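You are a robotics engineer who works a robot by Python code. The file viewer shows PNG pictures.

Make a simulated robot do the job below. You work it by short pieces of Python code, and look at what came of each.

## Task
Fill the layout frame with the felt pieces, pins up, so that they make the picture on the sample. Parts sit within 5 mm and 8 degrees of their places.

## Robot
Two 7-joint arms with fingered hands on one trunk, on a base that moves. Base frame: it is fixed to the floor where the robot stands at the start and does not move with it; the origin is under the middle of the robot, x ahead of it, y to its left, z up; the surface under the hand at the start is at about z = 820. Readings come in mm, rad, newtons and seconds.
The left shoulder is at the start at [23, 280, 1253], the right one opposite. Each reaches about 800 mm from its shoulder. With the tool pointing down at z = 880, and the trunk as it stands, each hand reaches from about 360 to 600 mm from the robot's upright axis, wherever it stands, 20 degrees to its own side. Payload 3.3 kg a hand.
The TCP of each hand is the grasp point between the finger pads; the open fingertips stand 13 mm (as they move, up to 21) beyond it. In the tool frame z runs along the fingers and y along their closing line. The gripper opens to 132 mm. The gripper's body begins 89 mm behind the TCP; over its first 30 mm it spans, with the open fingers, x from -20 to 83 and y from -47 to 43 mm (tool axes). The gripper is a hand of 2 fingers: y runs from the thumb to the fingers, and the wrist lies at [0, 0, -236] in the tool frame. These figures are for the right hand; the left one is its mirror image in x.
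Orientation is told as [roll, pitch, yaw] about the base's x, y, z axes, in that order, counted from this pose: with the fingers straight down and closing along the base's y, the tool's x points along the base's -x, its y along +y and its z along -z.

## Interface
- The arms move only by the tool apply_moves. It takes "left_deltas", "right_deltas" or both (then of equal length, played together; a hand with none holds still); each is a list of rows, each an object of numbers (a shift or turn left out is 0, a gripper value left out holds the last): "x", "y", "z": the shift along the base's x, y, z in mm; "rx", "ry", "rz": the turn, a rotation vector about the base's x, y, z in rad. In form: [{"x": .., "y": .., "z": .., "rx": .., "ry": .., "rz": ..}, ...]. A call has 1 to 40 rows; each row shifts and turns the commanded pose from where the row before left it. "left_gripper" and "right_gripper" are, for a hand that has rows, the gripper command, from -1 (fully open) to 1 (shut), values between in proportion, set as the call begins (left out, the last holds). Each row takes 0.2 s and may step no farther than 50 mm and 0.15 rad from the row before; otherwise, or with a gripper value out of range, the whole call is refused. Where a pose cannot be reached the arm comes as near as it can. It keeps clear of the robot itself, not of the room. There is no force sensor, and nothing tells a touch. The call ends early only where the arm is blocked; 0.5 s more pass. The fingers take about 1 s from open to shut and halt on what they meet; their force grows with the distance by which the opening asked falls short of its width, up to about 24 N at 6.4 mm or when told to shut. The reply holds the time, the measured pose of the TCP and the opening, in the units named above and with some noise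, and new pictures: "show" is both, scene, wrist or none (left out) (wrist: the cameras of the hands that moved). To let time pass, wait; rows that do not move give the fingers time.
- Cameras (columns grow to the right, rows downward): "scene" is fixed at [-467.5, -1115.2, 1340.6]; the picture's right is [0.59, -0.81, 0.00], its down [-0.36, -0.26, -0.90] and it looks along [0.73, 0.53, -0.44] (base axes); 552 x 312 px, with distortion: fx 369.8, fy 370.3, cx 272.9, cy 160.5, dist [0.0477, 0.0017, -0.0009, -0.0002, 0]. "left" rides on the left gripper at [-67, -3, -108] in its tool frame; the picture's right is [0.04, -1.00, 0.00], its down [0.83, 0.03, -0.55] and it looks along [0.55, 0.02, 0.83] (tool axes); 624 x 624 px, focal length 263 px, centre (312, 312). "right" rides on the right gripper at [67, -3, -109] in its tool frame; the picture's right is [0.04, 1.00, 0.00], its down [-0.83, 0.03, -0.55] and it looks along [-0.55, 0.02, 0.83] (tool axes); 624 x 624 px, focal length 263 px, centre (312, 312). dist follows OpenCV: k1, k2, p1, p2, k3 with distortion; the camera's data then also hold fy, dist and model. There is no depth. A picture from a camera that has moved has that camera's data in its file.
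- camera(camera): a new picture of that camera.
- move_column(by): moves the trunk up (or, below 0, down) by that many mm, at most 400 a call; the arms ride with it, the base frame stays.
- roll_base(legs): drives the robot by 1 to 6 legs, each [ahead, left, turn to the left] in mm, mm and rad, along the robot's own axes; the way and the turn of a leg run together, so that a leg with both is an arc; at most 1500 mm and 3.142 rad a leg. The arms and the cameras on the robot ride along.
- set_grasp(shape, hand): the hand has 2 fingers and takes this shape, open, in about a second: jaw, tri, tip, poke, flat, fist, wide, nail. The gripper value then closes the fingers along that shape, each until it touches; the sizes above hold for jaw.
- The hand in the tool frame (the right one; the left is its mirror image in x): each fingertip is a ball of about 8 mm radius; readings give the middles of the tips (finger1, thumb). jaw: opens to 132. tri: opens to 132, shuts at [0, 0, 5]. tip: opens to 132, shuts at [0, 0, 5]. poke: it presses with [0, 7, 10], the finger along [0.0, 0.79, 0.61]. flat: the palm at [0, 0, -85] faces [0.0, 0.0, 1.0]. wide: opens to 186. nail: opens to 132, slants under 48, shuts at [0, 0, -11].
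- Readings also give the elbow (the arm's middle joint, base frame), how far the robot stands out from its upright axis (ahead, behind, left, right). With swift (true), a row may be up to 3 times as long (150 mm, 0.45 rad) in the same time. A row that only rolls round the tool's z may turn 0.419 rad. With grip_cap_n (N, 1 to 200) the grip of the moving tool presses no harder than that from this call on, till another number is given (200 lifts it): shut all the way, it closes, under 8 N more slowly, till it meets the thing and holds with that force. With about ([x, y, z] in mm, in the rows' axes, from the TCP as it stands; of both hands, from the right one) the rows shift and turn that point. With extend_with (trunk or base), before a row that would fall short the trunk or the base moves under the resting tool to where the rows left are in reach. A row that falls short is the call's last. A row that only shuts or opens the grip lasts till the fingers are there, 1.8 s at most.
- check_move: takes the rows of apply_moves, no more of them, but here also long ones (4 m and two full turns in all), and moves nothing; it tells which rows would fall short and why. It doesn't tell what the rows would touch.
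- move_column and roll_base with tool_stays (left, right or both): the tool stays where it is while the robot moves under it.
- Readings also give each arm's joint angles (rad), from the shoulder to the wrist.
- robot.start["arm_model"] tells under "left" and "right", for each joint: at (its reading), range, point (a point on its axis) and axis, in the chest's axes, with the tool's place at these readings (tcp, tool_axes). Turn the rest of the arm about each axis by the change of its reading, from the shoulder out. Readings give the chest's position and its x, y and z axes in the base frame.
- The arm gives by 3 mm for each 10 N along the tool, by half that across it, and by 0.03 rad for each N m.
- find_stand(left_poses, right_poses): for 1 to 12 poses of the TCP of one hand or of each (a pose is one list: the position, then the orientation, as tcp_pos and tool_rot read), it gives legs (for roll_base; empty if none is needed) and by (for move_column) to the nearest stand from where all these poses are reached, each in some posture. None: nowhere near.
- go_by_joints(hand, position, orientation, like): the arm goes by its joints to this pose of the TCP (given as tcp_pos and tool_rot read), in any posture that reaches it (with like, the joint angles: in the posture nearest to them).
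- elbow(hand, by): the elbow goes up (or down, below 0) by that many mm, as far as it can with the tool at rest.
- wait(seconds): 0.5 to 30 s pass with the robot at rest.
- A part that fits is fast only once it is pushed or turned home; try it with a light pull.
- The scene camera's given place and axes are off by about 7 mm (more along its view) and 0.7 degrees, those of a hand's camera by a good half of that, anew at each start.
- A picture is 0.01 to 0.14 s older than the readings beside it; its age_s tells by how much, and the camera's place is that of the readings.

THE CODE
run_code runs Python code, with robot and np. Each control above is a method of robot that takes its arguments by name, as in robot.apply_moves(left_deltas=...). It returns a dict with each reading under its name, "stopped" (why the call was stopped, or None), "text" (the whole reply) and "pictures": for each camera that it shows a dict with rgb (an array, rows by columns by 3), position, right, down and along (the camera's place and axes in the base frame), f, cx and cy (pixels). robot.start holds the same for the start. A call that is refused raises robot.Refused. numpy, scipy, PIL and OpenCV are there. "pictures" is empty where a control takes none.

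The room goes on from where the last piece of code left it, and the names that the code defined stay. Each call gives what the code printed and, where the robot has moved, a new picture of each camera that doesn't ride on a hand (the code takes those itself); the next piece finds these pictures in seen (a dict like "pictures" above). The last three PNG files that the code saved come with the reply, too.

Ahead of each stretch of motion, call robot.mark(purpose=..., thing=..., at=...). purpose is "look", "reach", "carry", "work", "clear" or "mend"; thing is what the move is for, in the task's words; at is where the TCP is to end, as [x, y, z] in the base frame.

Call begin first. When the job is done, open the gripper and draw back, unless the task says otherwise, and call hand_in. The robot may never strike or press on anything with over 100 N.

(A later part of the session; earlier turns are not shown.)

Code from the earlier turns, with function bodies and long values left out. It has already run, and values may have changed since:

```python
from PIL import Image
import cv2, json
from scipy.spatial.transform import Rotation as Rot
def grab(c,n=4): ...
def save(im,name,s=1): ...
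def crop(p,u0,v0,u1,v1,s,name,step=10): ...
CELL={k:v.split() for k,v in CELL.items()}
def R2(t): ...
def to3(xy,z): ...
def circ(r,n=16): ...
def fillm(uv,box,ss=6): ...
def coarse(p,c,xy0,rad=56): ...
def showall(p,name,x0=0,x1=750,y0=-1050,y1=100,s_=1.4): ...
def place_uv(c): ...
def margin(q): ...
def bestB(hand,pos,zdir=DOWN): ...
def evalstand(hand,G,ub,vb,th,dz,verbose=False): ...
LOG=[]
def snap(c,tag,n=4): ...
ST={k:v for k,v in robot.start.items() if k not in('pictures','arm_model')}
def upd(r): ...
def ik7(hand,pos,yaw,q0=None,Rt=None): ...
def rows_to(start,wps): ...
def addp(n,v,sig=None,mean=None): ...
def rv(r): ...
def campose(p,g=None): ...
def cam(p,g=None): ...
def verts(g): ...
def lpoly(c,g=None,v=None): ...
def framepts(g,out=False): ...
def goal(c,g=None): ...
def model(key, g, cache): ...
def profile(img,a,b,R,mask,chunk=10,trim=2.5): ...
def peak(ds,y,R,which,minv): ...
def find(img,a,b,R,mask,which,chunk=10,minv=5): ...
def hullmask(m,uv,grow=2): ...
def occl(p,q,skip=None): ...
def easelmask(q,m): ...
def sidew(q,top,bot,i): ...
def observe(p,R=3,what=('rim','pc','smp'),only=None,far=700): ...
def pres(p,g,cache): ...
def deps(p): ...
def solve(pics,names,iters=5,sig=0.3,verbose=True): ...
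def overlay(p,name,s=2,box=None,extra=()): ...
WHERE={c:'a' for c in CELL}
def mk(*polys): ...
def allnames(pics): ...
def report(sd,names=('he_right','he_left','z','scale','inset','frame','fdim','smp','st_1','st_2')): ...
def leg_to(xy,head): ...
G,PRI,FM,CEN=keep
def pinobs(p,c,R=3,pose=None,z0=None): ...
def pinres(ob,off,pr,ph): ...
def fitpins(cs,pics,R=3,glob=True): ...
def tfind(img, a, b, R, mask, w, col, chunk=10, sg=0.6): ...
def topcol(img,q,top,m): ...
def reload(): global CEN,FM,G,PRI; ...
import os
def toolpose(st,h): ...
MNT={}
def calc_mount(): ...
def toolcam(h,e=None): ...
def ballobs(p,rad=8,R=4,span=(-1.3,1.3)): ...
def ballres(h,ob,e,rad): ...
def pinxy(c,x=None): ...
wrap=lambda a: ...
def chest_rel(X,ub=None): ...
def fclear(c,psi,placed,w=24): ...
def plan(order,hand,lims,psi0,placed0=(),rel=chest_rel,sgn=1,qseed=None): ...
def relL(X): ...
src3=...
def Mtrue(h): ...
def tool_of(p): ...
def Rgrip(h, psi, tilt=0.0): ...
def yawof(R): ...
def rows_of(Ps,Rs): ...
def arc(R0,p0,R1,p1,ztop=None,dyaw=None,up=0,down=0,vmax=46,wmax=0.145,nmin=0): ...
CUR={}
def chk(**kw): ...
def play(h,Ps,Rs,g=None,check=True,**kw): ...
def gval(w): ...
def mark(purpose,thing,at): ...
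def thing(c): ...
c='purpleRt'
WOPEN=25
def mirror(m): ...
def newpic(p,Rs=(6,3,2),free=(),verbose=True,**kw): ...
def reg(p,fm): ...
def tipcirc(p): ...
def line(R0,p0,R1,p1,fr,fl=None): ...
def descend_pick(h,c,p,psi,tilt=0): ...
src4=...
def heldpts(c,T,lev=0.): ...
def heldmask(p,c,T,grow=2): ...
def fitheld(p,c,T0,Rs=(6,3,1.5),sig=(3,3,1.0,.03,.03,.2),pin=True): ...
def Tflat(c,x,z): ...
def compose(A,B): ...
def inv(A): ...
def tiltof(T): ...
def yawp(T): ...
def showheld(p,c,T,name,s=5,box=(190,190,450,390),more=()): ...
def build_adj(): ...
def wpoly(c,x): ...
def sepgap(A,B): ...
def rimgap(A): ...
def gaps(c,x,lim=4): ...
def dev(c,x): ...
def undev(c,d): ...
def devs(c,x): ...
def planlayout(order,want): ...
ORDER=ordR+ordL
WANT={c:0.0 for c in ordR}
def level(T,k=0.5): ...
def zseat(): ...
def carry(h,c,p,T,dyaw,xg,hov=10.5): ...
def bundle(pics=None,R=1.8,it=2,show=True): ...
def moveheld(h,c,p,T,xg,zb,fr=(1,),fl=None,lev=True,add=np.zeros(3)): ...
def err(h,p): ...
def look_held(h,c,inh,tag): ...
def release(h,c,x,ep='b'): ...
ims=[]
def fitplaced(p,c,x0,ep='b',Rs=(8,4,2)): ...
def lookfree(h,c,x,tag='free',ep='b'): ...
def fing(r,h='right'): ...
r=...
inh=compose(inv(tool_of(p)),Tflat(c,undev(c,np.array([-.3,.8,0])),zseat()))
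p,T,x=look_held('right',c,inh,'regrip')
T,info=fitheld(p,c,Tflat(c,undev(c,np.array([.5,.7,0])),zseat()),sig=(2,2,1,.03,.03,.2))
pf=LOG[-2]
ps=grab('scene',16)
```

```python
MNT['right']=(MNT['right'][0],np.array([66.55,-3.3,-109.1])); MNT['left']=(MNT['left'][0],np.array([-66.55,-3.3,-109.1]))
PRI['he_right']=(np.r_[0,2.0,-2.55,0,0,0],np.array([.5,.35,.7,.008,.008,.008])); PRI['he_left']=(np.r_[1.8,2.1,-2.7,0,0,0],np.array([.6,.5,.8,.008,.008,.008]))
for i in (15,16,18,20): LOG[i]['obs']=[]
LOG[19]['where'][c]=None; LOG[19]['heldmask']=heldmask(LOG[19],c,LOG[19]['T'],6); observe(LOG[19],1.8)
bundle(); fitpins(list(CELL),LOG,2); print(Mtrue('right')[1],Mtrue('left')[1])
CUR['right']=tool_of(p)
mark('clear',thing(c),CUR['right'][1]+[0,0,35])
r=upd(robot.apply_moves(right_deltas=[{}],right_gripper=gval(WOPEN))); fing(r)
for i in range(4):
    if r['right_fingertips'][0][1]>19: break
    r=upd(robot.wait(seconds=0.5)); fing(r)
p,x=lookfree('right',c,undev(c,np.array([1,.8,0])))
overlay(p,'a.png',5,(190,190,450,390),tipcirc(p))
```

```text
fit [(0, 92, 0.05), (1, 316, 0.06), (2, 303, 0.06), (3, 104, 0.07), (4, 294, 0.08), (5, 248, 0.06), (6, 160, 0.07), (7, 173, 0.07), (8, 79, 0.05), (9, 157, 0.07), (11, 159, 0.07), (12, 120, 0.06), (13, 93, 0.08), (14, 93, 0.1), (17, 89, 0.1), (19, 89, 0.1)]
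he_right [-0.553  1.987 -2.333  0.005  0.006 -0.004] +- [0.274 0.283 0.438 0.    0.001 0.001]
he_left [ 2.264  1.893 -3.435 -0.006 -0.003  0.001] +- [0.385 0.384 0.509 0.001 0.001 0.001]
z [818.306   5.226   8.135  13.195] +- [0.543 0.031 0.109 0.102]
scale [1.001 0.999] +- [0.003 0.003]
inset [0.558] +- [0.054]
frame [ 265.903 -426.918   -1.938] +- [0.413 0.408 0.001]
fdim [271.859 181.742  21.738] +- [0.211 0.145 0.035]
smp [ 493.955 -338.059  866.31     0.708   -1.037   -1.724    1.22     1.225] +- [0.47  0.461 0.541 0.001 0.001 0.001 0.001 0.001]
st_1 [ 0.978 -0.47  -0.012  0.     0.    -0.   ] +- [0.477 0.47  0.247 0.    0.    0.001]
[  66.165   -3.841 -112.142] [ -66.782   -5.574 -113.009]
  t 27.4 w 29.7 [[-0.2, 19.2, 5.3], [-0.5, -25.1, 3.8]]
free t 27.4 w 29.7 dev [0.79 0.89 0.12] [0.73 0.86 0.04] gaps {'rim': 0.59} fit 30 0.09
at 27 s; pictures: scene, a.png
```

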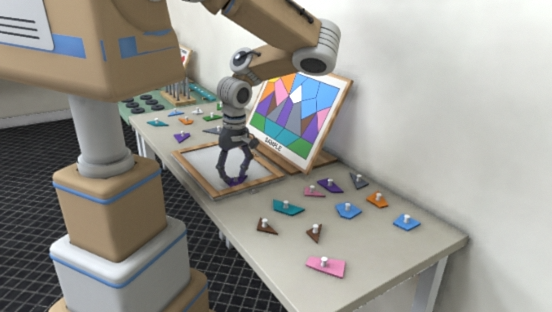

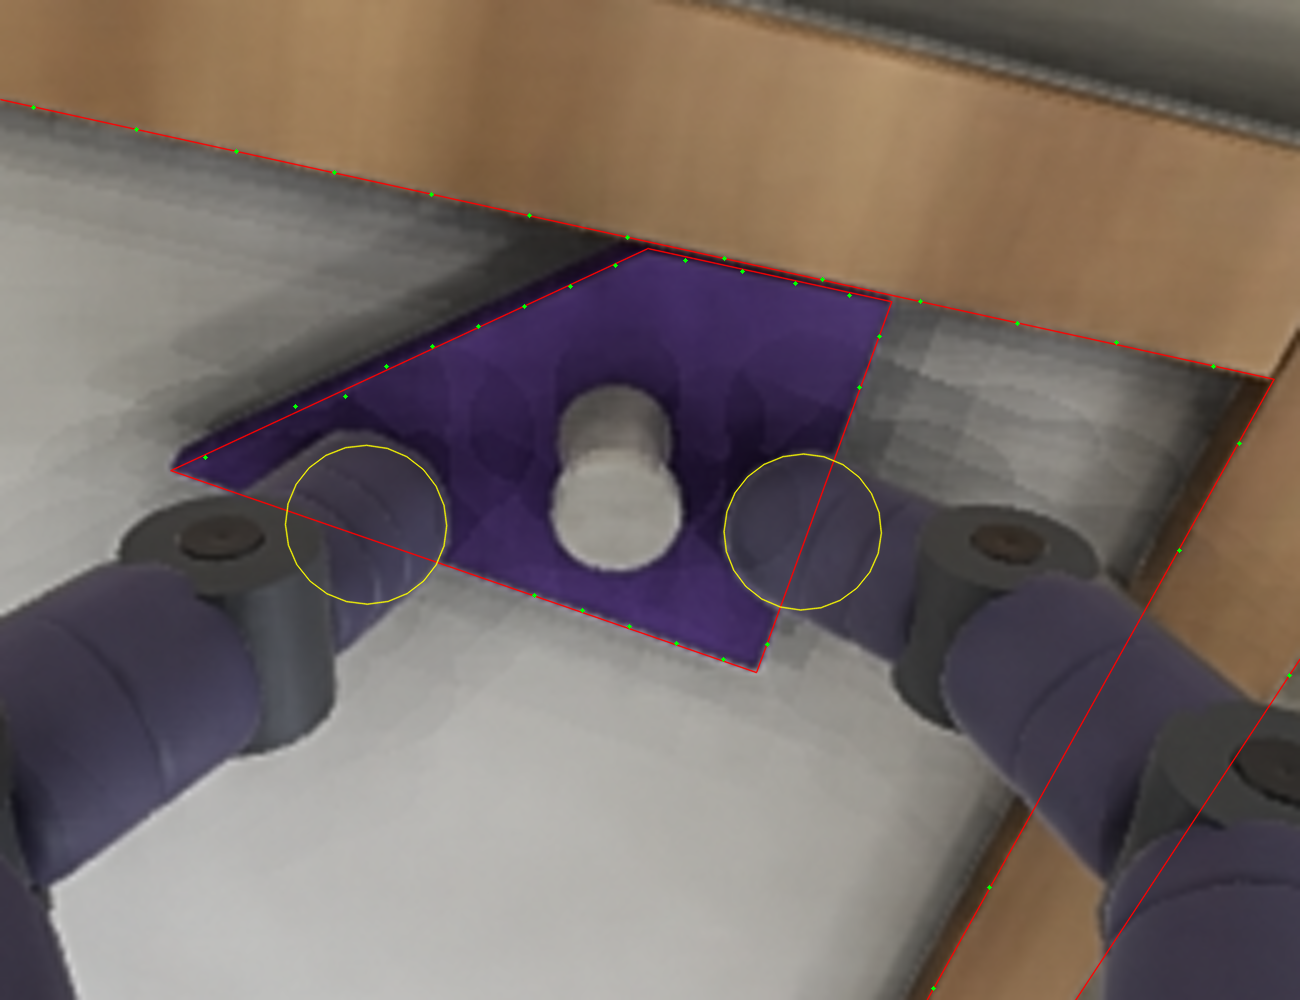

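```python
src6=r'''
GP={'right':np.array([0.0,0.0,4.6]),'left':np.array([0.2,0.0,4.8])}; HG=10.7; WOPEN=23; CAP=3
def grasp_pose(h,c,psi,tilt=0):
    R1=Rgrip(h,psi,tilt); return R1,np.r_[pinxy(c),G['z'][0]+G['z'][1]+HG]-R1@GP[h]
PSI={}
def reach(h,c,psi,tilt=0,hov=16,p=None,ztop=None):
    R0,p0=CUR[h] if p is None else tool_of(p); R1,p1=grasp_pose(h,c,psi,tilt); mark('reach',thing(c),p1)
    Ps,Rs=arc(R0,p0,R1,p1+[0,0,hov],ztop=ztop or max(p0[2],850)+50,dyaw=np.radians(psi-PSI[h]),up=26 if p0[2]<870 else 0,down=26); play(h,Ps,Rs,gval(WOPEN)); PSI[h]=psi
    p=snap(h,'pre_'+c); reg(p,'narrow'); old=pinxy(c); PRI['a_'+c]=(G['a_'+c].copy(),np.array([2,2,.06]))
    newpic(p,(8,4),free=['a_'+c],verbose=False); newpic(p,(2.5,1.5),free=['a_'+c],verbose=False); fitpins([c],[p],4,False); f=fitpins([c],[p],2,False)
    r=pres(p,G,{}); print('pre t',ST['time_s'],'pin moved',np.round(pinxy(c)-old,2),f,'cam',len(r),round(float(np.median(np.abs(r))),2)); err(h,p); return p
def pin_in_tool(h,c,p):
    R,t=tool_of(p); return R.T@(np.r_[pinxy(c),G['z'][0]+G['z'][1]+HG]-t)-GP[h]
def go_down(h,c,p,psi,tilt=0,rot=False):
    R0,p0=tool_of(p); R1,p1=grasp_pose(h,c,psi,tilt)
    if not rot: R1=R0; p1=np.r_[pinxy(c),G['z'][0]+G['z'][1]+HG]-R0@GP[h]
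    Ps,Rs=line(R0,p0,R1,p1,[.42,.82,1],[.7,1,1]); play(h,Ps,Rs)
    p=snap(h,'down_'+c); reg(p,'narrow'); newpic(p,(5,2.5,1.5),free=['a_'+c],verbose=False); fitpins([c],[p],2,False)
    o=pin_in_tool(h,c,p); print('down t',ST['time_s'],'pin off the grip point',np.round(o,2)); err(h,p); return p,o
def close(h,c,p):
    r=upd(robot.apply_moves(**{h+'_deltas':[{}],h+'_gripper':1},grip_cap_n=CAP)); fing(r,h)
    if r[h+'_width']>9.5: r=upd(robot.wait(seconds=0.5)); fing(r,h)
    WHERE[c]=None; p=snap(h,'grip_'+c); reg(p,'closed'); T0=Tflat(c,G['a_'+c],G['z'][0]+G['z'][1]); p['heldmask']=heldmask(p,c,T0,8); newpic(p,(5,2.5,1.5),verbose=False)
    T,info=fitheld(p,c,T0,Rs=(5,2.5,1.5),sig=(2,2,.6,.02,.02,.1)); p['T']=T; p['held']=c
    print('grip: shift',np.round(info['dx'][:3],2),np.round(np.degrees(info['dx'][3:]),1),'in hand',np.round(compose(inv(tool_of(p)),T)[1],2),info['edges'],info['med']); return p,T
'''
exec(src6); PSI['right']=103
c='pinkRt'; p=reach('right',c,105,p=p); overlay(p,'a.png',2,None,tipcirc(p))
```

```text
pre t 29.7 pin moved [ 0.25 -0.  ] {'pinkRt': ([0.1, 0.6], 21, 0.25)} cam 208 0.12
  err [ 0.79 -3.39 -2.46] [ 0.09  0.18 -0.22] [1.03, 1.223, -1.747, 1.738, -0.909, -0.279, -0.874]
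at 30 s; pictures: scene, a.png
```

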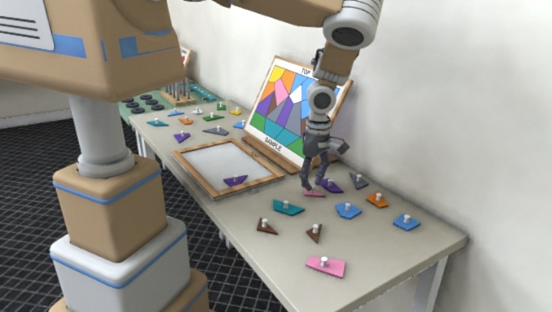

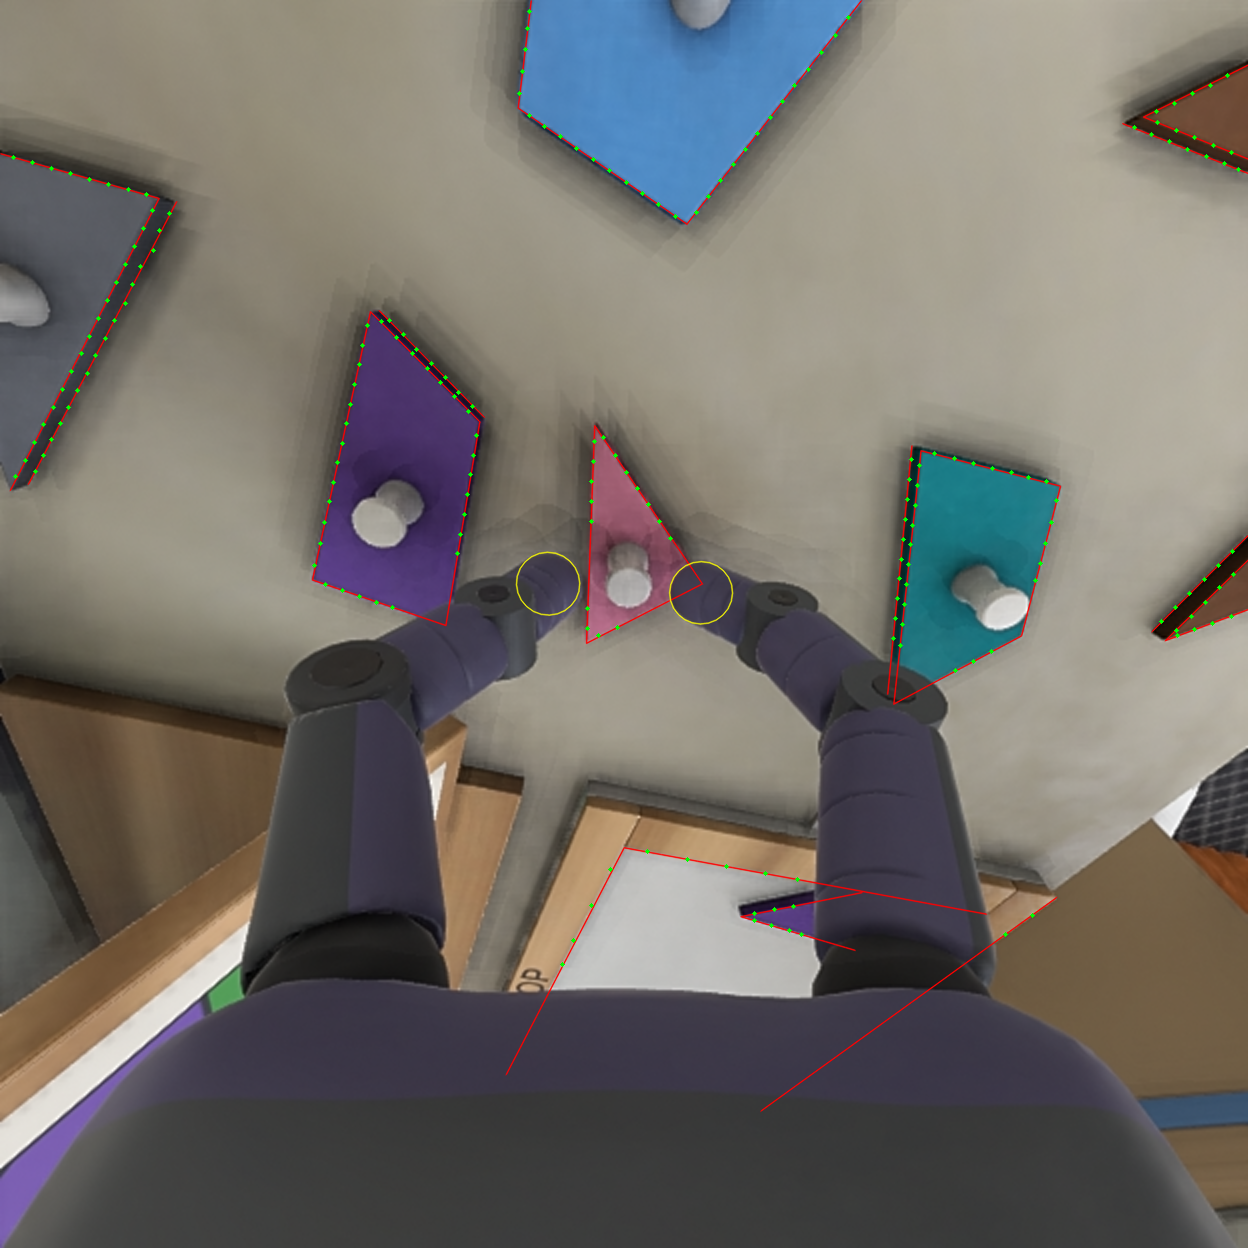

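```python
CUM={'right':tool_of(p)}; OFFS=[]
def play(h,Ps,Rs,g=None,check=True,**kw):
    rows=rows_of(Ps,Rs); a={h+'_deltas':rows}
    if check:
        t=chk(**a)
        if t: raise RuntimeError(t)
    if g is not None: a[h+'_gripper']=float(g)
    r=upd(robot.apply_moves(**a,**kw)); CUR[h]=(Rs[-1],Ps[-1].copy()); CUM[h]=(Rs[-1]@Rs[0].T@CUM[h][0],CUM[h][1]+Ps[-1]-Ps[0])
    if r['stopped']: raise RuntimeError(r['text'])
    return r
def err(h,p):
    R,t=tool_of(p); o=np.r_[t-CUM[h][1],np.degrees(Rot.from_matrix(R@CUM[h][0].T).as_rotvec())]; OFFS.append((h,p['tag'],t,o,ST[h+'_joint angles']))
    print('  err',np.round(t-CUR[h][1],2),'off',np.round(o,2),ST[h+'_joint angles'])
p,o=go_down('right',c,p,105)
if abs(o[0])<0.9 and abs(o[1])<1.8 and abs(o[2])<1.3:
    p,T=close('right',c,p); showheld(p,c,T,'a.png',6,(230,200,400,350),tipcirc(p))
else: overlay(p,'a.png',6,(230,200,400,350),tipcirc(p))
```

```text
down t 31.1 pin off the grip point [1.73 0.99 1.27]
  err [1.17 1.46 1.27] off [ 1.17  1.46  1.27 -0.02 -0.08 -0.02] [1.002, 1.19, -1.752, 1.703, -0.876, -0.288, -0.88]
at 31 s; pictures: scene, a.png
```

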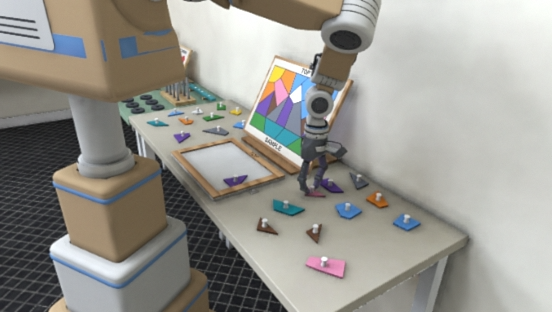

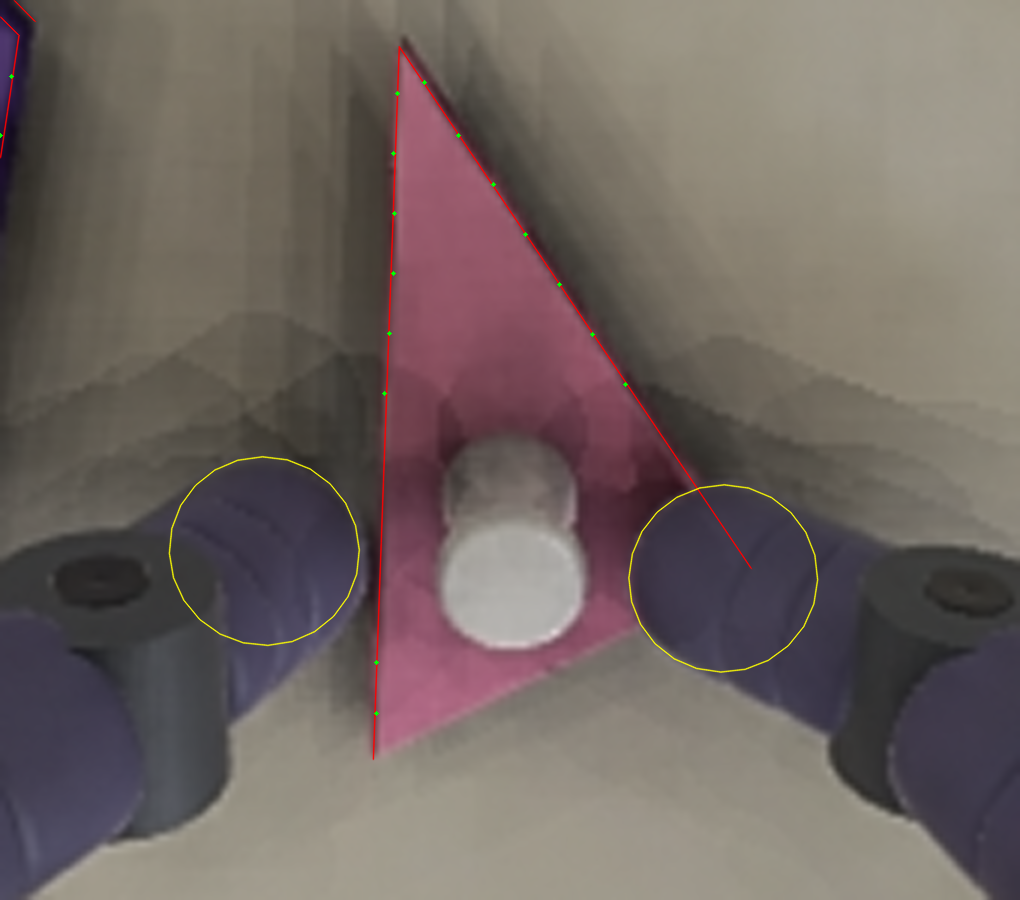

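```python
def trim_pick(h,c,p):
    R0,p0=tool_of(p); p1=np.r_[pinxy(c),G['z'][0]+G['z'][1]+HG]-R0@GP[h]
    Ps,Rs=line(R0,p0,R0,p1,[1,1]); play(h,Ps,Rs)
    p=snap(h,'trim_'+c); reg(p,'narrow'); newpic(p,(4,2.5,1.5),free=['a_'+c],verbose=False)
    o=pin_in_tool(h,c,p); print('trim t',ST['time_s'],'pin off the grip point',np.round(o,2)); err(h,p); return p,o
p,o=trim_pick('right',c,p)
if abs(o[0])<0.9 and abs(o[1])<1.8 and abs(o[2])<1.3:
    p,T=close('right',c,p); showheld(p,c,T,'a.png',6,(230,200,400,350),tipcirc(p))
else: overlay(p,'a.png',6,(230,200,400,350),tipcirc(p))
```

```text
trim t 31.6 pin off the grip point [-0.28 -0.27  1.06]
  err [-0.28 -0.15  1.06] off [ 0.89  1.31  2.33 -0.03 -0.09 -0.02] [0.998, 1.196, -1.754, 1.707, -0.871, -0.288, -0.885]
  t 32.8 w 6.5 [[0.8, 12.1, 5.0], [-0.1, -10.4, 4.7]]
grip: shift [-1.34 -0.1   0.75] [ 0.8 -1.1  0.9] in hand [-0.12  1.03 15.64] [(0, 9), (1, 3), (2, 7)] 0.06
at 33 s; pictures: scene, a.png
```

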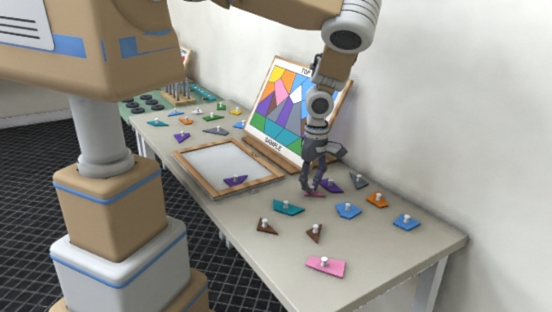

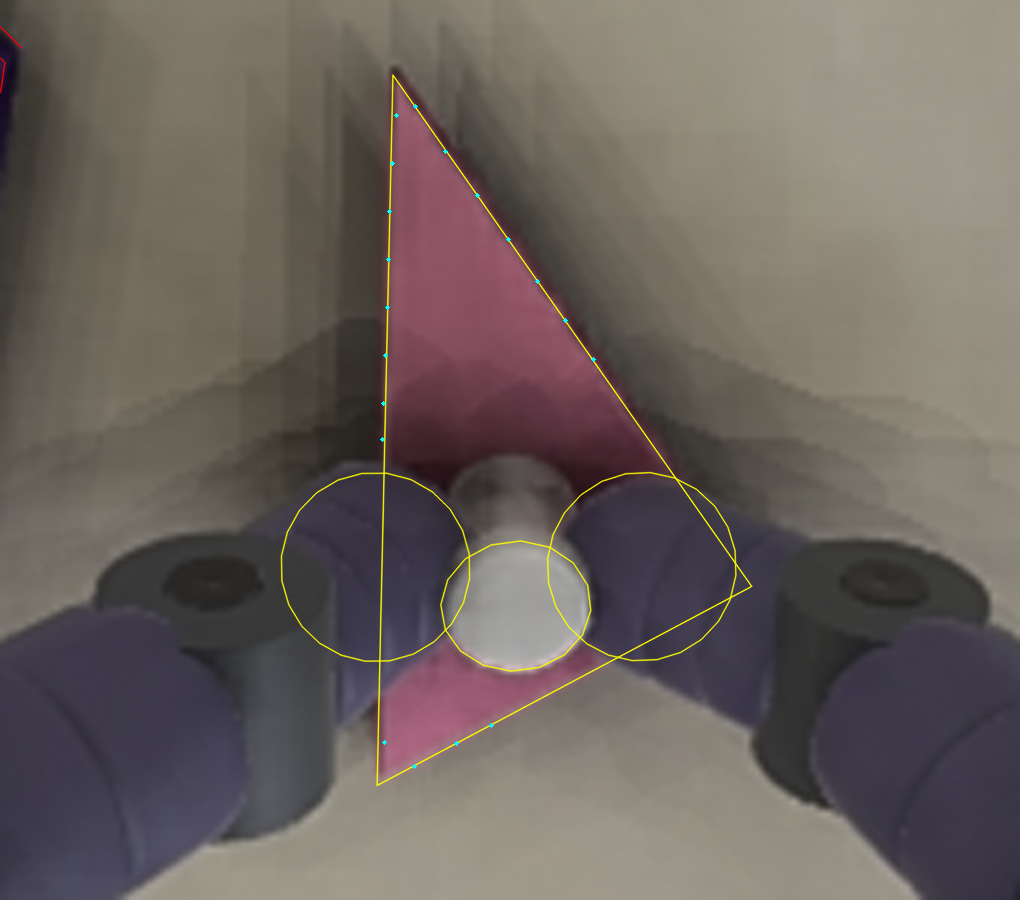

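```python
src3=src3.replace("v=np.minimum(vmax,9+0.55*dend)","d0=np.cumsum(dl); d1=np.cumsum(dl[::-1])[::-1]; v=np.minimum(vmax,np.minimum(9+0.6*d0,5+0.5*d1))")
keep=(CUR,play); exec(src3); CUR,play=keep
def hold(Ps,Rs,n): return np.r_[Ps,[Ps[-1]]*n],Rs+[Rs[-1]]*n
def carry(h,c,p,T,psi,xg,hov=24,settle=0):
    Tt=tool_of(p); inh=compose(inv(Tt),T); R1,p1=compose(Tflat(c,xg,zseat()+hov),inv(compose(inv(Tt),level(T,0.))))
    mark('carry',thing(c),p1-[0,0,hov])
    Ps,Rs=arc(*Tt,R1,p1,ztop=p1[2]+30,dyaw=np.radians(psi-PSI[h]),up=30,down=16)
    if settle: Ps,Rs=hold(Ps,Rs,settle)
    play(h,Ps,Rs); PSI[h]=psi; print('rows',len(Ps)-1); return inh
D,mg=planlayout(ORDER,WANT); xg=undev(c,D[c]); print('aim',devs(c,xg),gaps(c,xg))
inh=carry('right',c,p,T,2,xg); p,T,x=look_held('right',c,inh,'hover')
r=upd(robot.wait(seconds=0.5)); p,T,x=look_held('right',c,inh,'wait')
showheld(p,c,T,'a.png',4,(160,120,480,400),[(to3(wpoly(c,xg),zseat()),(0,0,255))])
```

```text
aim [ 0.97 -0.53  0.01] {'rim': 0.35, 'purpleRt': 0.45}
rows 17
hover t 36.6 w 5.4 dev [-0.41 -5.42  0.1 ] bottom over floor 24.3..25.7 tilt [-2.1  0.5] gaps {'rim': 1.68, 'purpleRt': -3.67} | fit 22 0.3 [-2.02  0.53  1.69] [-0.4  0.7  0. ] cam 196 0.08
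  err [-1.97  2.65 -0.52] off [-1.08  3.87  1.84 -0.53  0.31  0.01] [1.08, 0.792, -1.81, 2.1, -1.213, -0.593, 1.752]
wait t 37.1 w 5.4 dev [-0.41 -5.46  0.14] bottom over floor 24.5..25.8 tilt [-2.   0.6] gaps {'rim': 1.65, 'purpleRt': -3.71} | fit 22 0.24 [-1.97  0.54  1.64] [-0.3  0.9  0. ] cam 194 0.08
  err [-2.06  2.65 -0.33] off [-1.17  3.87  2.03 -0.48  0.29  0.04] [1.08, 0.794, -1.81, 2.101, -1.211, -0.593, 1.751]
at 37 s; pictures: scene, a.png
```

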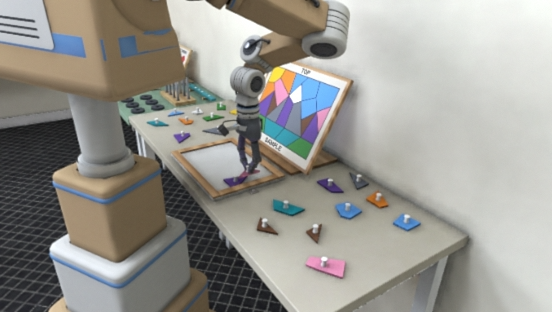

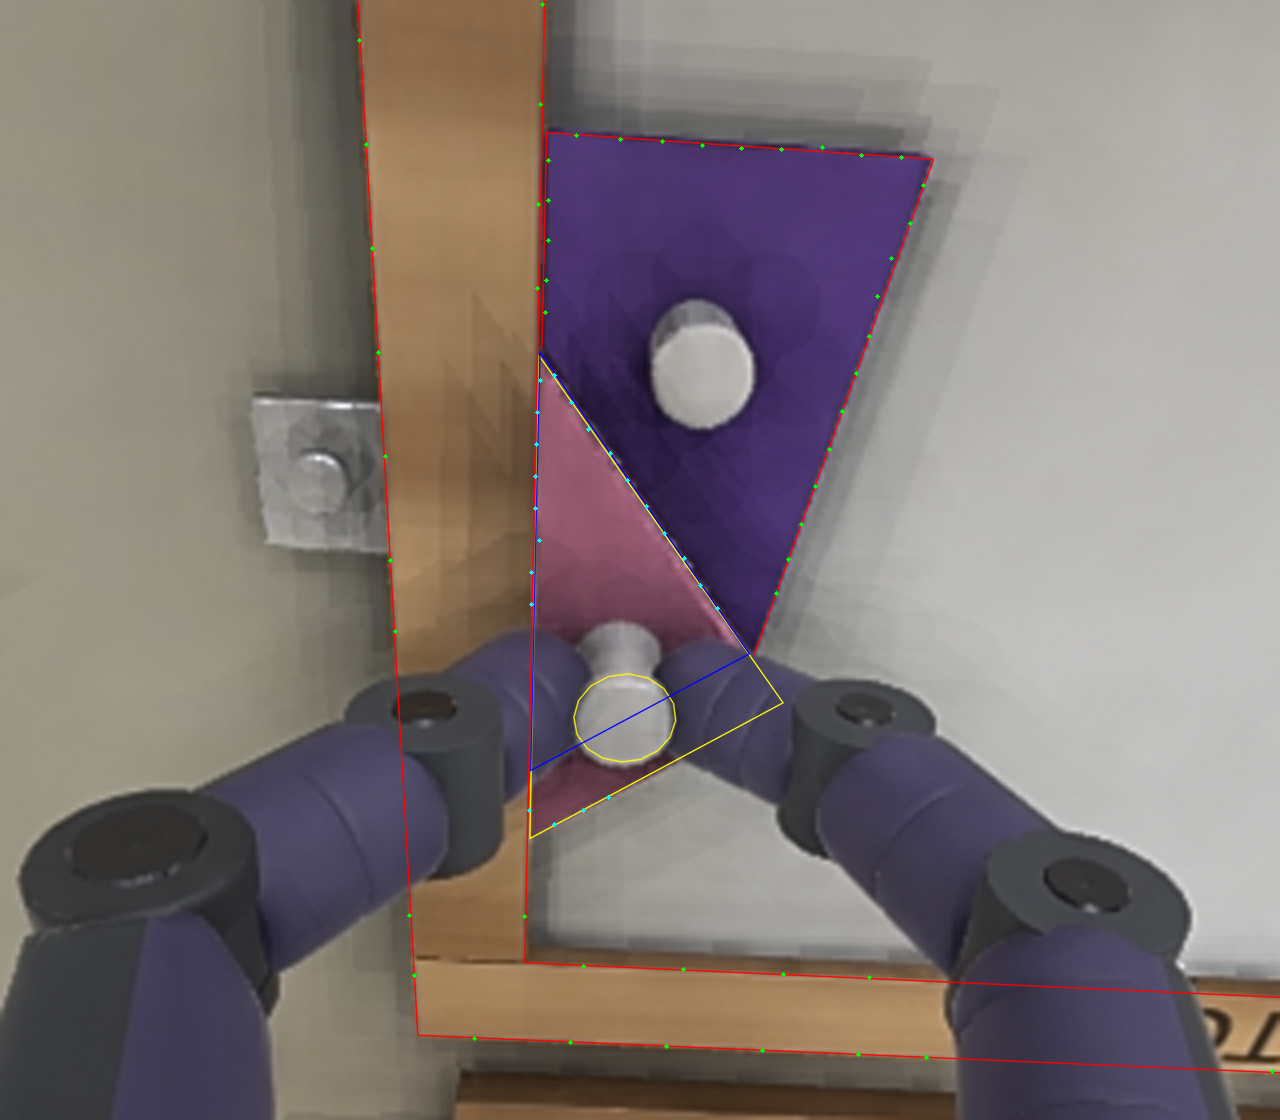

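```python
pg=[q for q in LOG if q['tag']=='grip_pinkRt'][0]
def side_by_side(ps,box,s):
    u0,v0,u1,v1=box; return np.concatenate([cv2.resize(q['rgb'][v0:v1,u0:u1].astype(np.float32),None,fx=s,fy=s,interpolation=cv2.INTER_CUBIC) for q in ps],1)
save(side_by_side([pg,p],(275,200,365,340),8)*1.3,'a.png')
q=cam(p); top=heldpts(c,T); bot=heldpts(c,T,-5.2)
for pp in (pg,p):
  q=cam(pp); top=heldpts(c,pp['T']); bot=heldpts(c,pp['T'],-5.2)
  for i in range(3):
    a,b,w=sidew(q,top,bot,i); print(i,'w',round(w,2))
    for cc,n,ds,pr_ in profile(pp['rgb'].astype(np.float32),b,a,3,FM['right','closed']>0,25)[:2]: print('   ',np.round(cc),[tuple(x) for x in np.round(pr_[::4]).astype(int).tolist()])
```

```text
0 w -0.24
    [293. 322.] [(163, 103, 125), (162, 101, 123), (163, 100, 124), (164, 103, 125), (141, 89, 106), (113, 79, 86), (110, 94, 93), (113, 106, 103), (114, 110, 107), (113, 109, 107), (113, 109, 110)]
    [294. 267.] [(90, 51, 62), (90, 51, 62), (92, 53, 64), (95, 55, 65), (100, 61, 70), (91, 61, 66), (54, 38, 37), (46, 39, 35), (46, 42, 36), (46, 43, 37), (48, 44, 38)]
1 w -4.41
    [320. 316.] [(168, 135, 146), (139, 92, 109), (140, 83, 104), (146, 87, 108), (149, 98, 114), (140, 108, 115), (123, 109, 106), (120, 113, 106), (121, 116, 108), (122, 117, 109), (126, 120, 112)]
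    [304. 324.] [(160, 96, 120), (163, 98, 122), (165, 98, 123), (163, 99, 122), (163, 112, 128), (149, 119, 123), (134, 121, 116), (130, 125, 116), (132, 128, 117), (136, 131, 120), (140, 135, 124)]
2 w 1.47
    [303. 224.] [(132, 83, 95), (136, 84, 97), (140, 85, 100), (144, 88, 104), (142, 89, 105), (107, 65, 77), (76, 48, 53), (82, 68, 66), (80, 73, 67), (82, 77, 70), (83, 79, 71)]
    [318. 244.] [(144, 84, 101), (146, 85, 103), (147, 86, 104), (149, 89, 106), (143, 88, 104), (112, 67, 80), (77, 48, 55), (68, 54, 53), (67, 61, 57), (69, 65, 59), (73, 69, 62)]
0 w -0.17
    [292. 322.] [(106, 66, 79), (106, 65, 78), (105, 63, 77), (103, 62, 74), (99, 58, 65), (118, 80, 75), (140, 108, 89), (138, 110, 84), (132, 107, 82), (125, 102, 80), (118, 98, 81)]
    [293. 266.] [(116, 69, 87), (116, 69, 87), (117, 70, 87), (116, 70, 86), (111, 70, 79), (130, 98, 95), (105, 81, 66), (100, 79, 58), (105, 84, 61), (104, 83, 61), (105, 84, 61)]
1 w -4.54
    [320. 314.] [(141, 130, 131), (124, 107, 111), (83, 58, 66), (78, 47, 57), (82, 50, 60), (90, 66, 71), (137, 125, 124), (144, 140, 135), (138, 136, 130), (139, 137, 131), (141, 138, 132)]
    [304. 323.] [(102, 61, 74), (104, 62, 76), (107, 64, 78), (109, 65, 79), (105, 66, 77), (115, 88, 93), (133, 120, 118), (125, 121, 115), (126, 123, 116), (130, 127, 120), (133, 130, 123)]
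2 w 1.43
    [303. 221.] [(147, 93, 104), (148, 92, 106), (152, 94, 111), (154, 96, 115), (139, 87, 106), (115, 77, 95), (68, 44, 66), (43, 28, 59), (47, 32, 71), (47, 31, 72), (46, 31, 71)]
    [318. 242.] [(152, 91, 113), (153, 91, 113), (158, 95, 118), (162, 100, 123), (150, 96, 116), (120, 82, 101), (67, 45, 68), (41, 27, 58), (42, 29, 66), (43, 29, 68), (46, 32, 71)]
at 37 s; pictures: a.png
```

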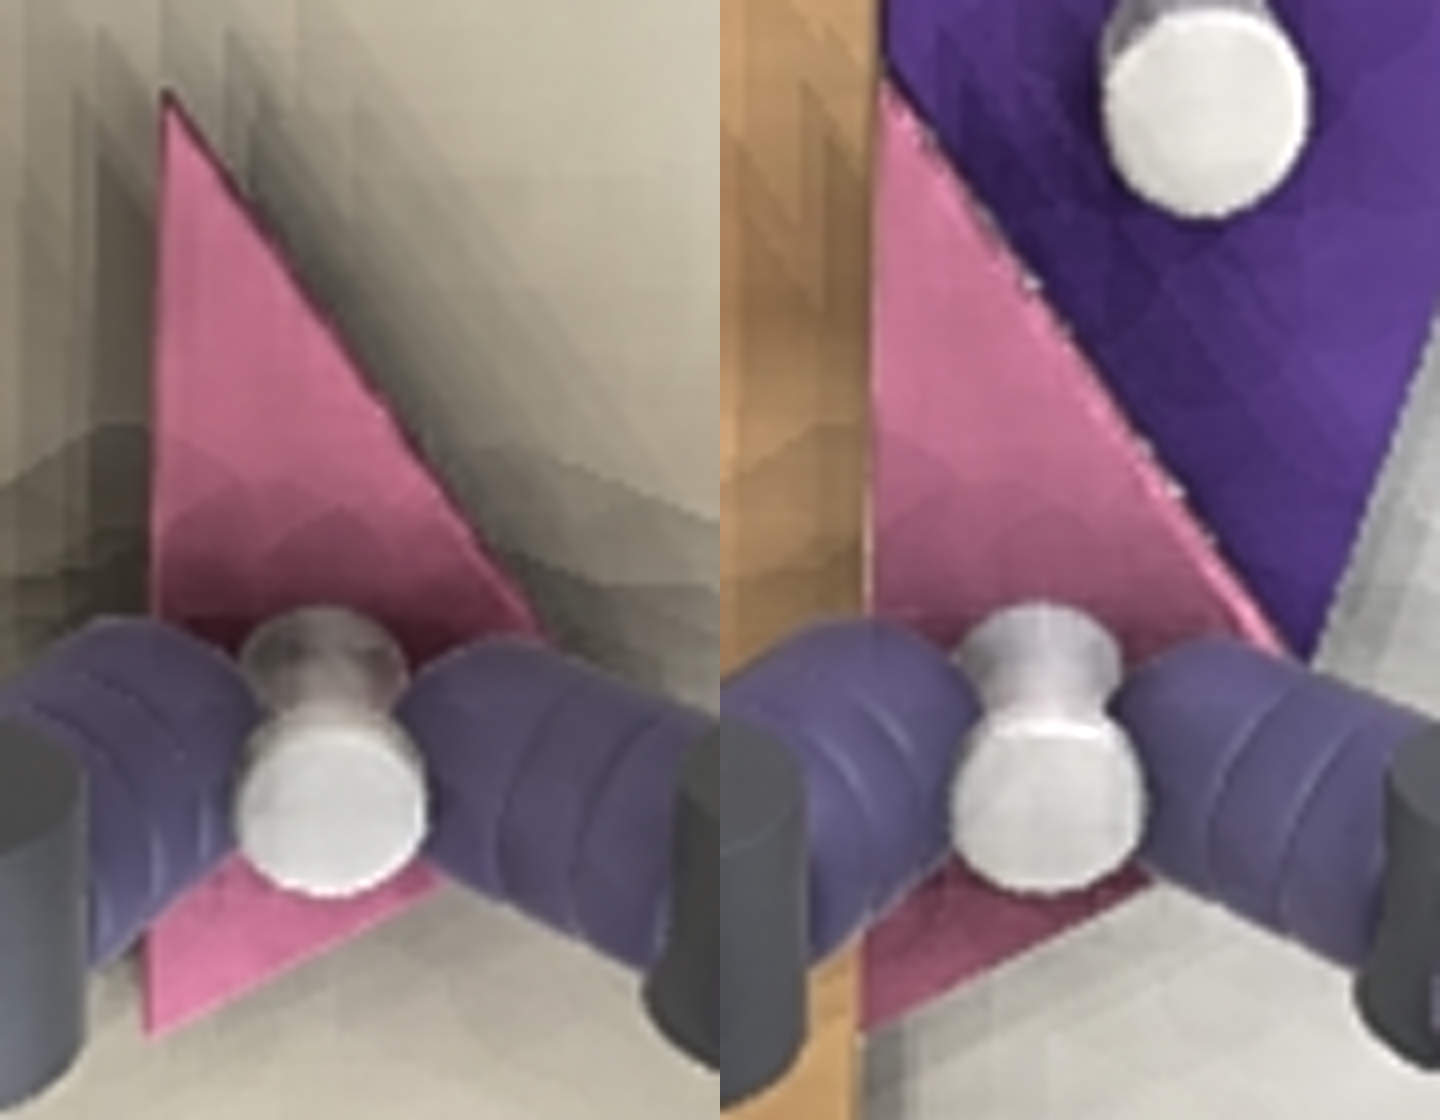

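```python
src4=src4.replace("np.array([o[2] for o in po])).sum(1)*.3)","np.array([o[2] for o in po])).sum(1)*.5)").replace("r=res(x)/.25; return np.r_[np.sign(r)*np.sqrt(2.25*np.log1p(r*r/2.25)) if R<=3 else r/3,x/np.array(sig)]","r=res(x)/.4; return np.r_[np.sign(r)*np.sqrt(1.0*np.log1p(r*r/1.0)) if R<=3 else r/2,x/np.array(sig)]")
exec(src4)
SG_GRIP=(2,2,.12,.008,.008,.1); SG_HELD=(.8,.8,.12,.012,.012,.04)
def look_held(h,c,inh,tag,sg=None):
    p=snap(h,tag+'_'+c); reg(p,'closed'); p['where'][c]=None
    T0=compose(tool_of(p),inh); p['heldmask']=heldmask(p,c,T0,6); newpic(p,(6,3,1.5),verbose=False)
    return refit_held(h,c,inh,p,sg)
def refit_held(h,c,inh,p,sg=None):
    T0=compose(tool_of(p),inh); T,info=fitheld(p,c,T0,Rs=(3,1.5),sig=sg or SG_HELD); p['T']=T; p['held']=c
    x=np.r_[0,0,yawp(T)]; x[:2]=T[1][:2]-R2(x[2])@G['pin_'+c]; low=heldpts(c,T,-G['z'][1])[:,2]-G['z'][0]-G['z'][2]
    print(p['tag'],'t',ST['time_s'],'w',ST[h+'_width'],'dev',devs(c,x),'bottom %.1f..%.1f'%(low.min(),low.max()),'tilt',np.round(tiltof(T),1),'gaps',gaps(c,x),'| slip',np.round(info['dx'][:3],2),np.round(np.degrees(info['dx'][3:]),1),'fit',info['n'],info['med'],'cam',len(pres(p,G,{})),round(float(np.median(np.abs(pres(p,G,{})))),2))
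    err(h,p); return p,T,x
Tg,info=fitheld(pg,c,Tflat(c,G['a_'+c],G['z'][0]+G['z'][1]),Rs=(5,2.5,1.5),sig=SG_GRIP); print(info); INH=compose(inv(tool_of(pg)),Tg); print(INH[1])
p,T,x=refit_held('right',c,INH,p)
def entry(c,xg,rmax=2.0):
    """a small offset from the aim that gives the most room when coming down"""
    A=wpoly(c,xg); nb=[wpoly(o,G[ep+'_'+o]) for o,ep in WHERE.items() if o!=c and ep not in('a',None)]; nb=[B for B in nb if sepgap(A,B)<6]; best=None
    for d in [np.zeros(2)]+[r*np.array([np.cos(a),np.sin(a)]) for r in np.arange(.25,rmax+.01,.25) for a in np.arange(0,6.28,.2618)]:
        g=min([rimgap(A+d)]+[sepgap(A+d,B) for B in nb]); s=min(g,1.8)-.15*np.linalg.norm(d)
        if best is None or s>best[0]: best=(s,d,g)
    return xg+np.r_[best[1],0],round(float(best[2]),2)
xe,ge=entry(c,xg,3); print('entry',devs(c,xe),ge)
moveheld('right',c,p,T,xe,7.0,(.35,.7,.92,1),(.55,.9,1,1),lev=False); p,T,x=look_held('right',c,INH,'gate')
showheld(p,c,T,'a.png',4,(160,120,480,400))
```

```text
{'n': 20, 'edges': [(0, 9), (1, 3), (2, 8)], 'med': 0.1, 'dx': array([-1.601,  0.261,  0.032,  0.004, -0.002,  0.023]), 'sd': array([0.094, 0.134, 0.117, 0.006, 0.007, 0.004])}
[-0.443  1.329 16.357]
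wait_pinkRt t 37.1 w 5.4 dev [-0.49 -3.48 -0.25] bottom 22.6..23.2 tilt [-0.9  0.3] gaps {'rim': 1.68, 'purpleRt': -2.68} | slip [-0.51 -0.27  0.03] [-0.2  0.2 -0.8] fit 17 0.3 cam 194 0.08
  err [-2.06  2.65 -0.33] off [-1.17  3.87  2.03 -0.48  0.29  0.04] [1.08, 0.794, -1.81, 2.101, -1.211, -0.593, 1.751]
entry [-0.1   2.27  0.01] 1.33
  cmd [  5.23  -2.43 -15.96] [-0.    0.    0.26]
gate_pinkRt t 38.2 w 5.4 dev [0.67 2.36 0.16] bottom 7.3..7.9 tilt [-0.9  0.3] gaps {'rim': 0.56, 'purpleRt': 1.97} | slip [-0.61 -0.17  0.04] [-0.3  0.2 -0.3] fit 20 0.24 cam 186 0.12
  err [-0.1  -0.83  0.65] off [-1.27  3.04  2.67 -0.54  0.29 -0.27] [1.045, 0.798, -1.81, 2.033, -1.152, -0.599, 1.662]
at 38 s; pictures: scene, a.png
```

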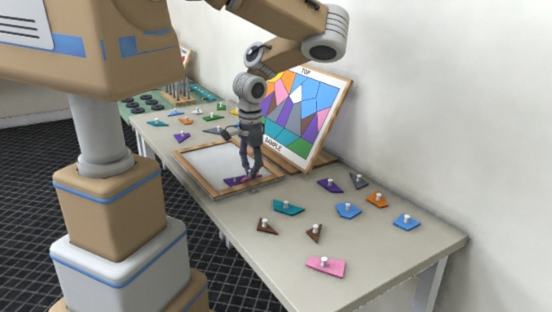

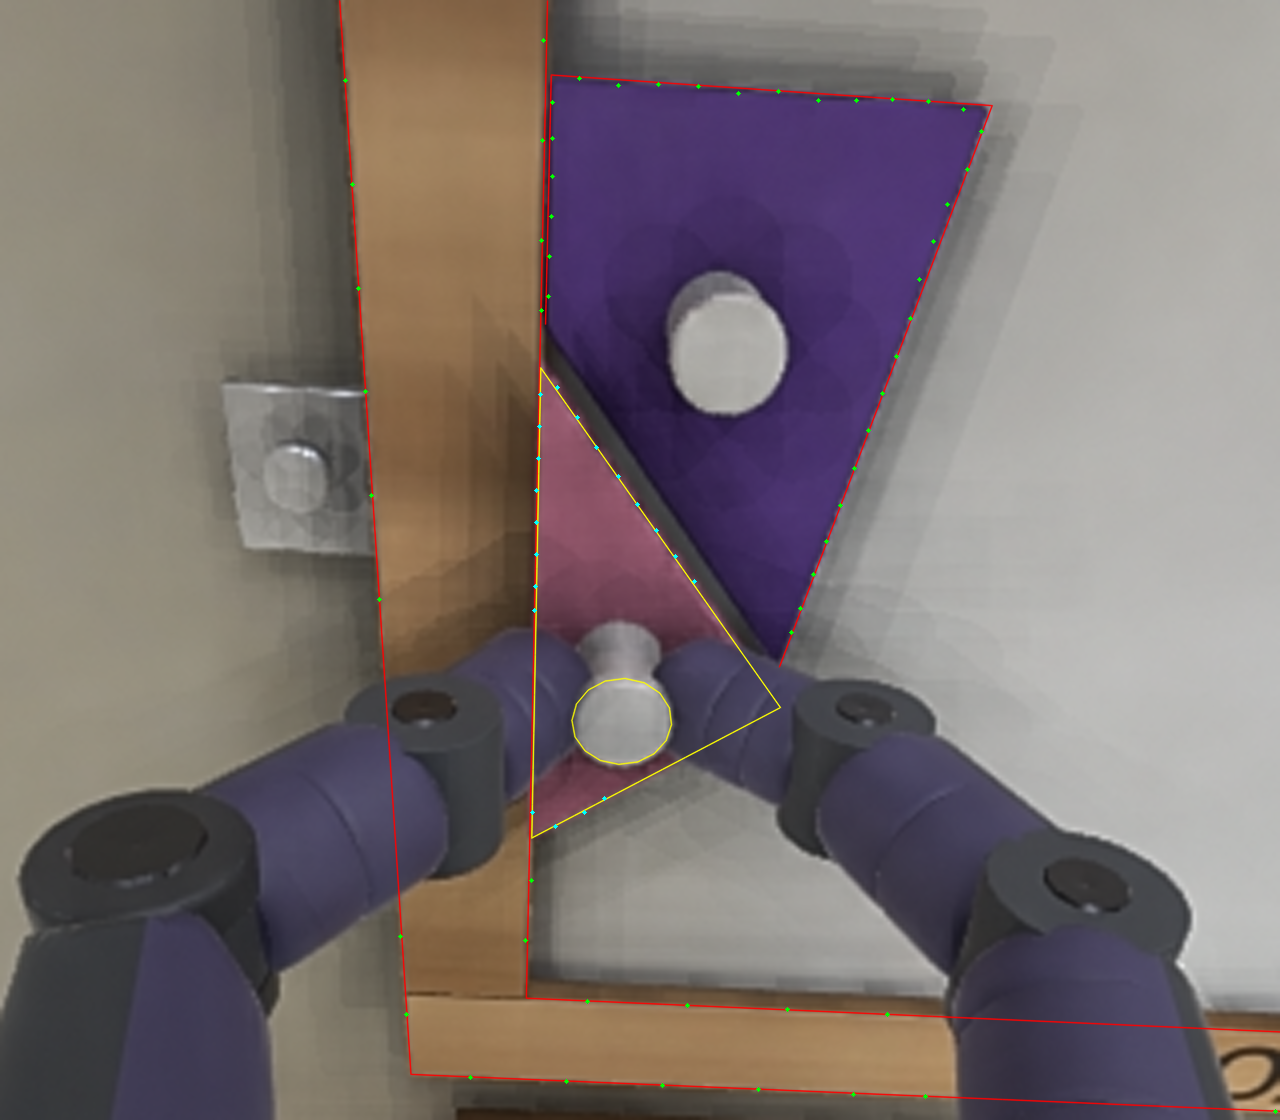

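```python
def seat(h,c,p,T,xe,xg,press=0.7):
    Tt=tool_of(p); inh=compose(inv(Tt),level(T,0.)); z0=T[1][2]-zseat(); Ps=[Tt[1]];Rs=[Tt[0]]
    far=np.linalg.norm(xe[:2]-xg[:2])>0.6
    for f,z in ([(0,z0*.72),(0,3.0),(.6,.8),(1,-press)] if far else [(0,z0*.75),(.5,2.2),(1,-press)]):
        R1,p1=compose(Tflat(c,xe+(xg-xe)*f,zseat()+z),inv(inh)); Ps.append(p1);Rs.append(R1)
    play(h,np.array(Ps),Rs)
def letgo(h,c,x):
    mark('clear',thing(c),CUR[h][1]+[0,0,30])
    r=upd(robot.apply_moves(**{h+'_deltas':[{}],h+'_gripper':gval(WOPEN)})); fing(r,h)
    for i in range(3):
        f=r[h+'_fingertips']
        if f[0][1]>16.5 and f[1][1]<-17: break
        r=upd(robot.wait(seconds=0.5)); fing(r,h)
    return lookfree(h,c,x)
seat('right',c,p,T,xe,xg); p,T,x=look_held('right',c,INH,'seat',sg=(.8,.8,.3,.015,.015,.04)); print('aim',devs(c,xg))
showheld(p,c,T,'a.png',5,(200,150,440,370))
```

```text
seat_pinkRt t 39.9 w 6.0 dev [-0.43  0.06 -0.58] bottom -1.0..-0.3 tilt [-0.9 -0.2] gaps {'rim': 1.43, 'purpleRt': -0.66} | slip [-0.07 -0.23 -0.11] [-0.2 -0.2 -1. ] fit 21 0.11 cam 169 0.12
  err [0.49 1.14 0.08] off [-0.77  4.17  2.75 -0.48  0.22 -0.15] [1.021, 0.789, -1.813, 2.011, -1.124, -0.614, 1.637]
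aim [ 0.97 -0.53  0.01]
at 40 s; pictures: scene, a.png
```

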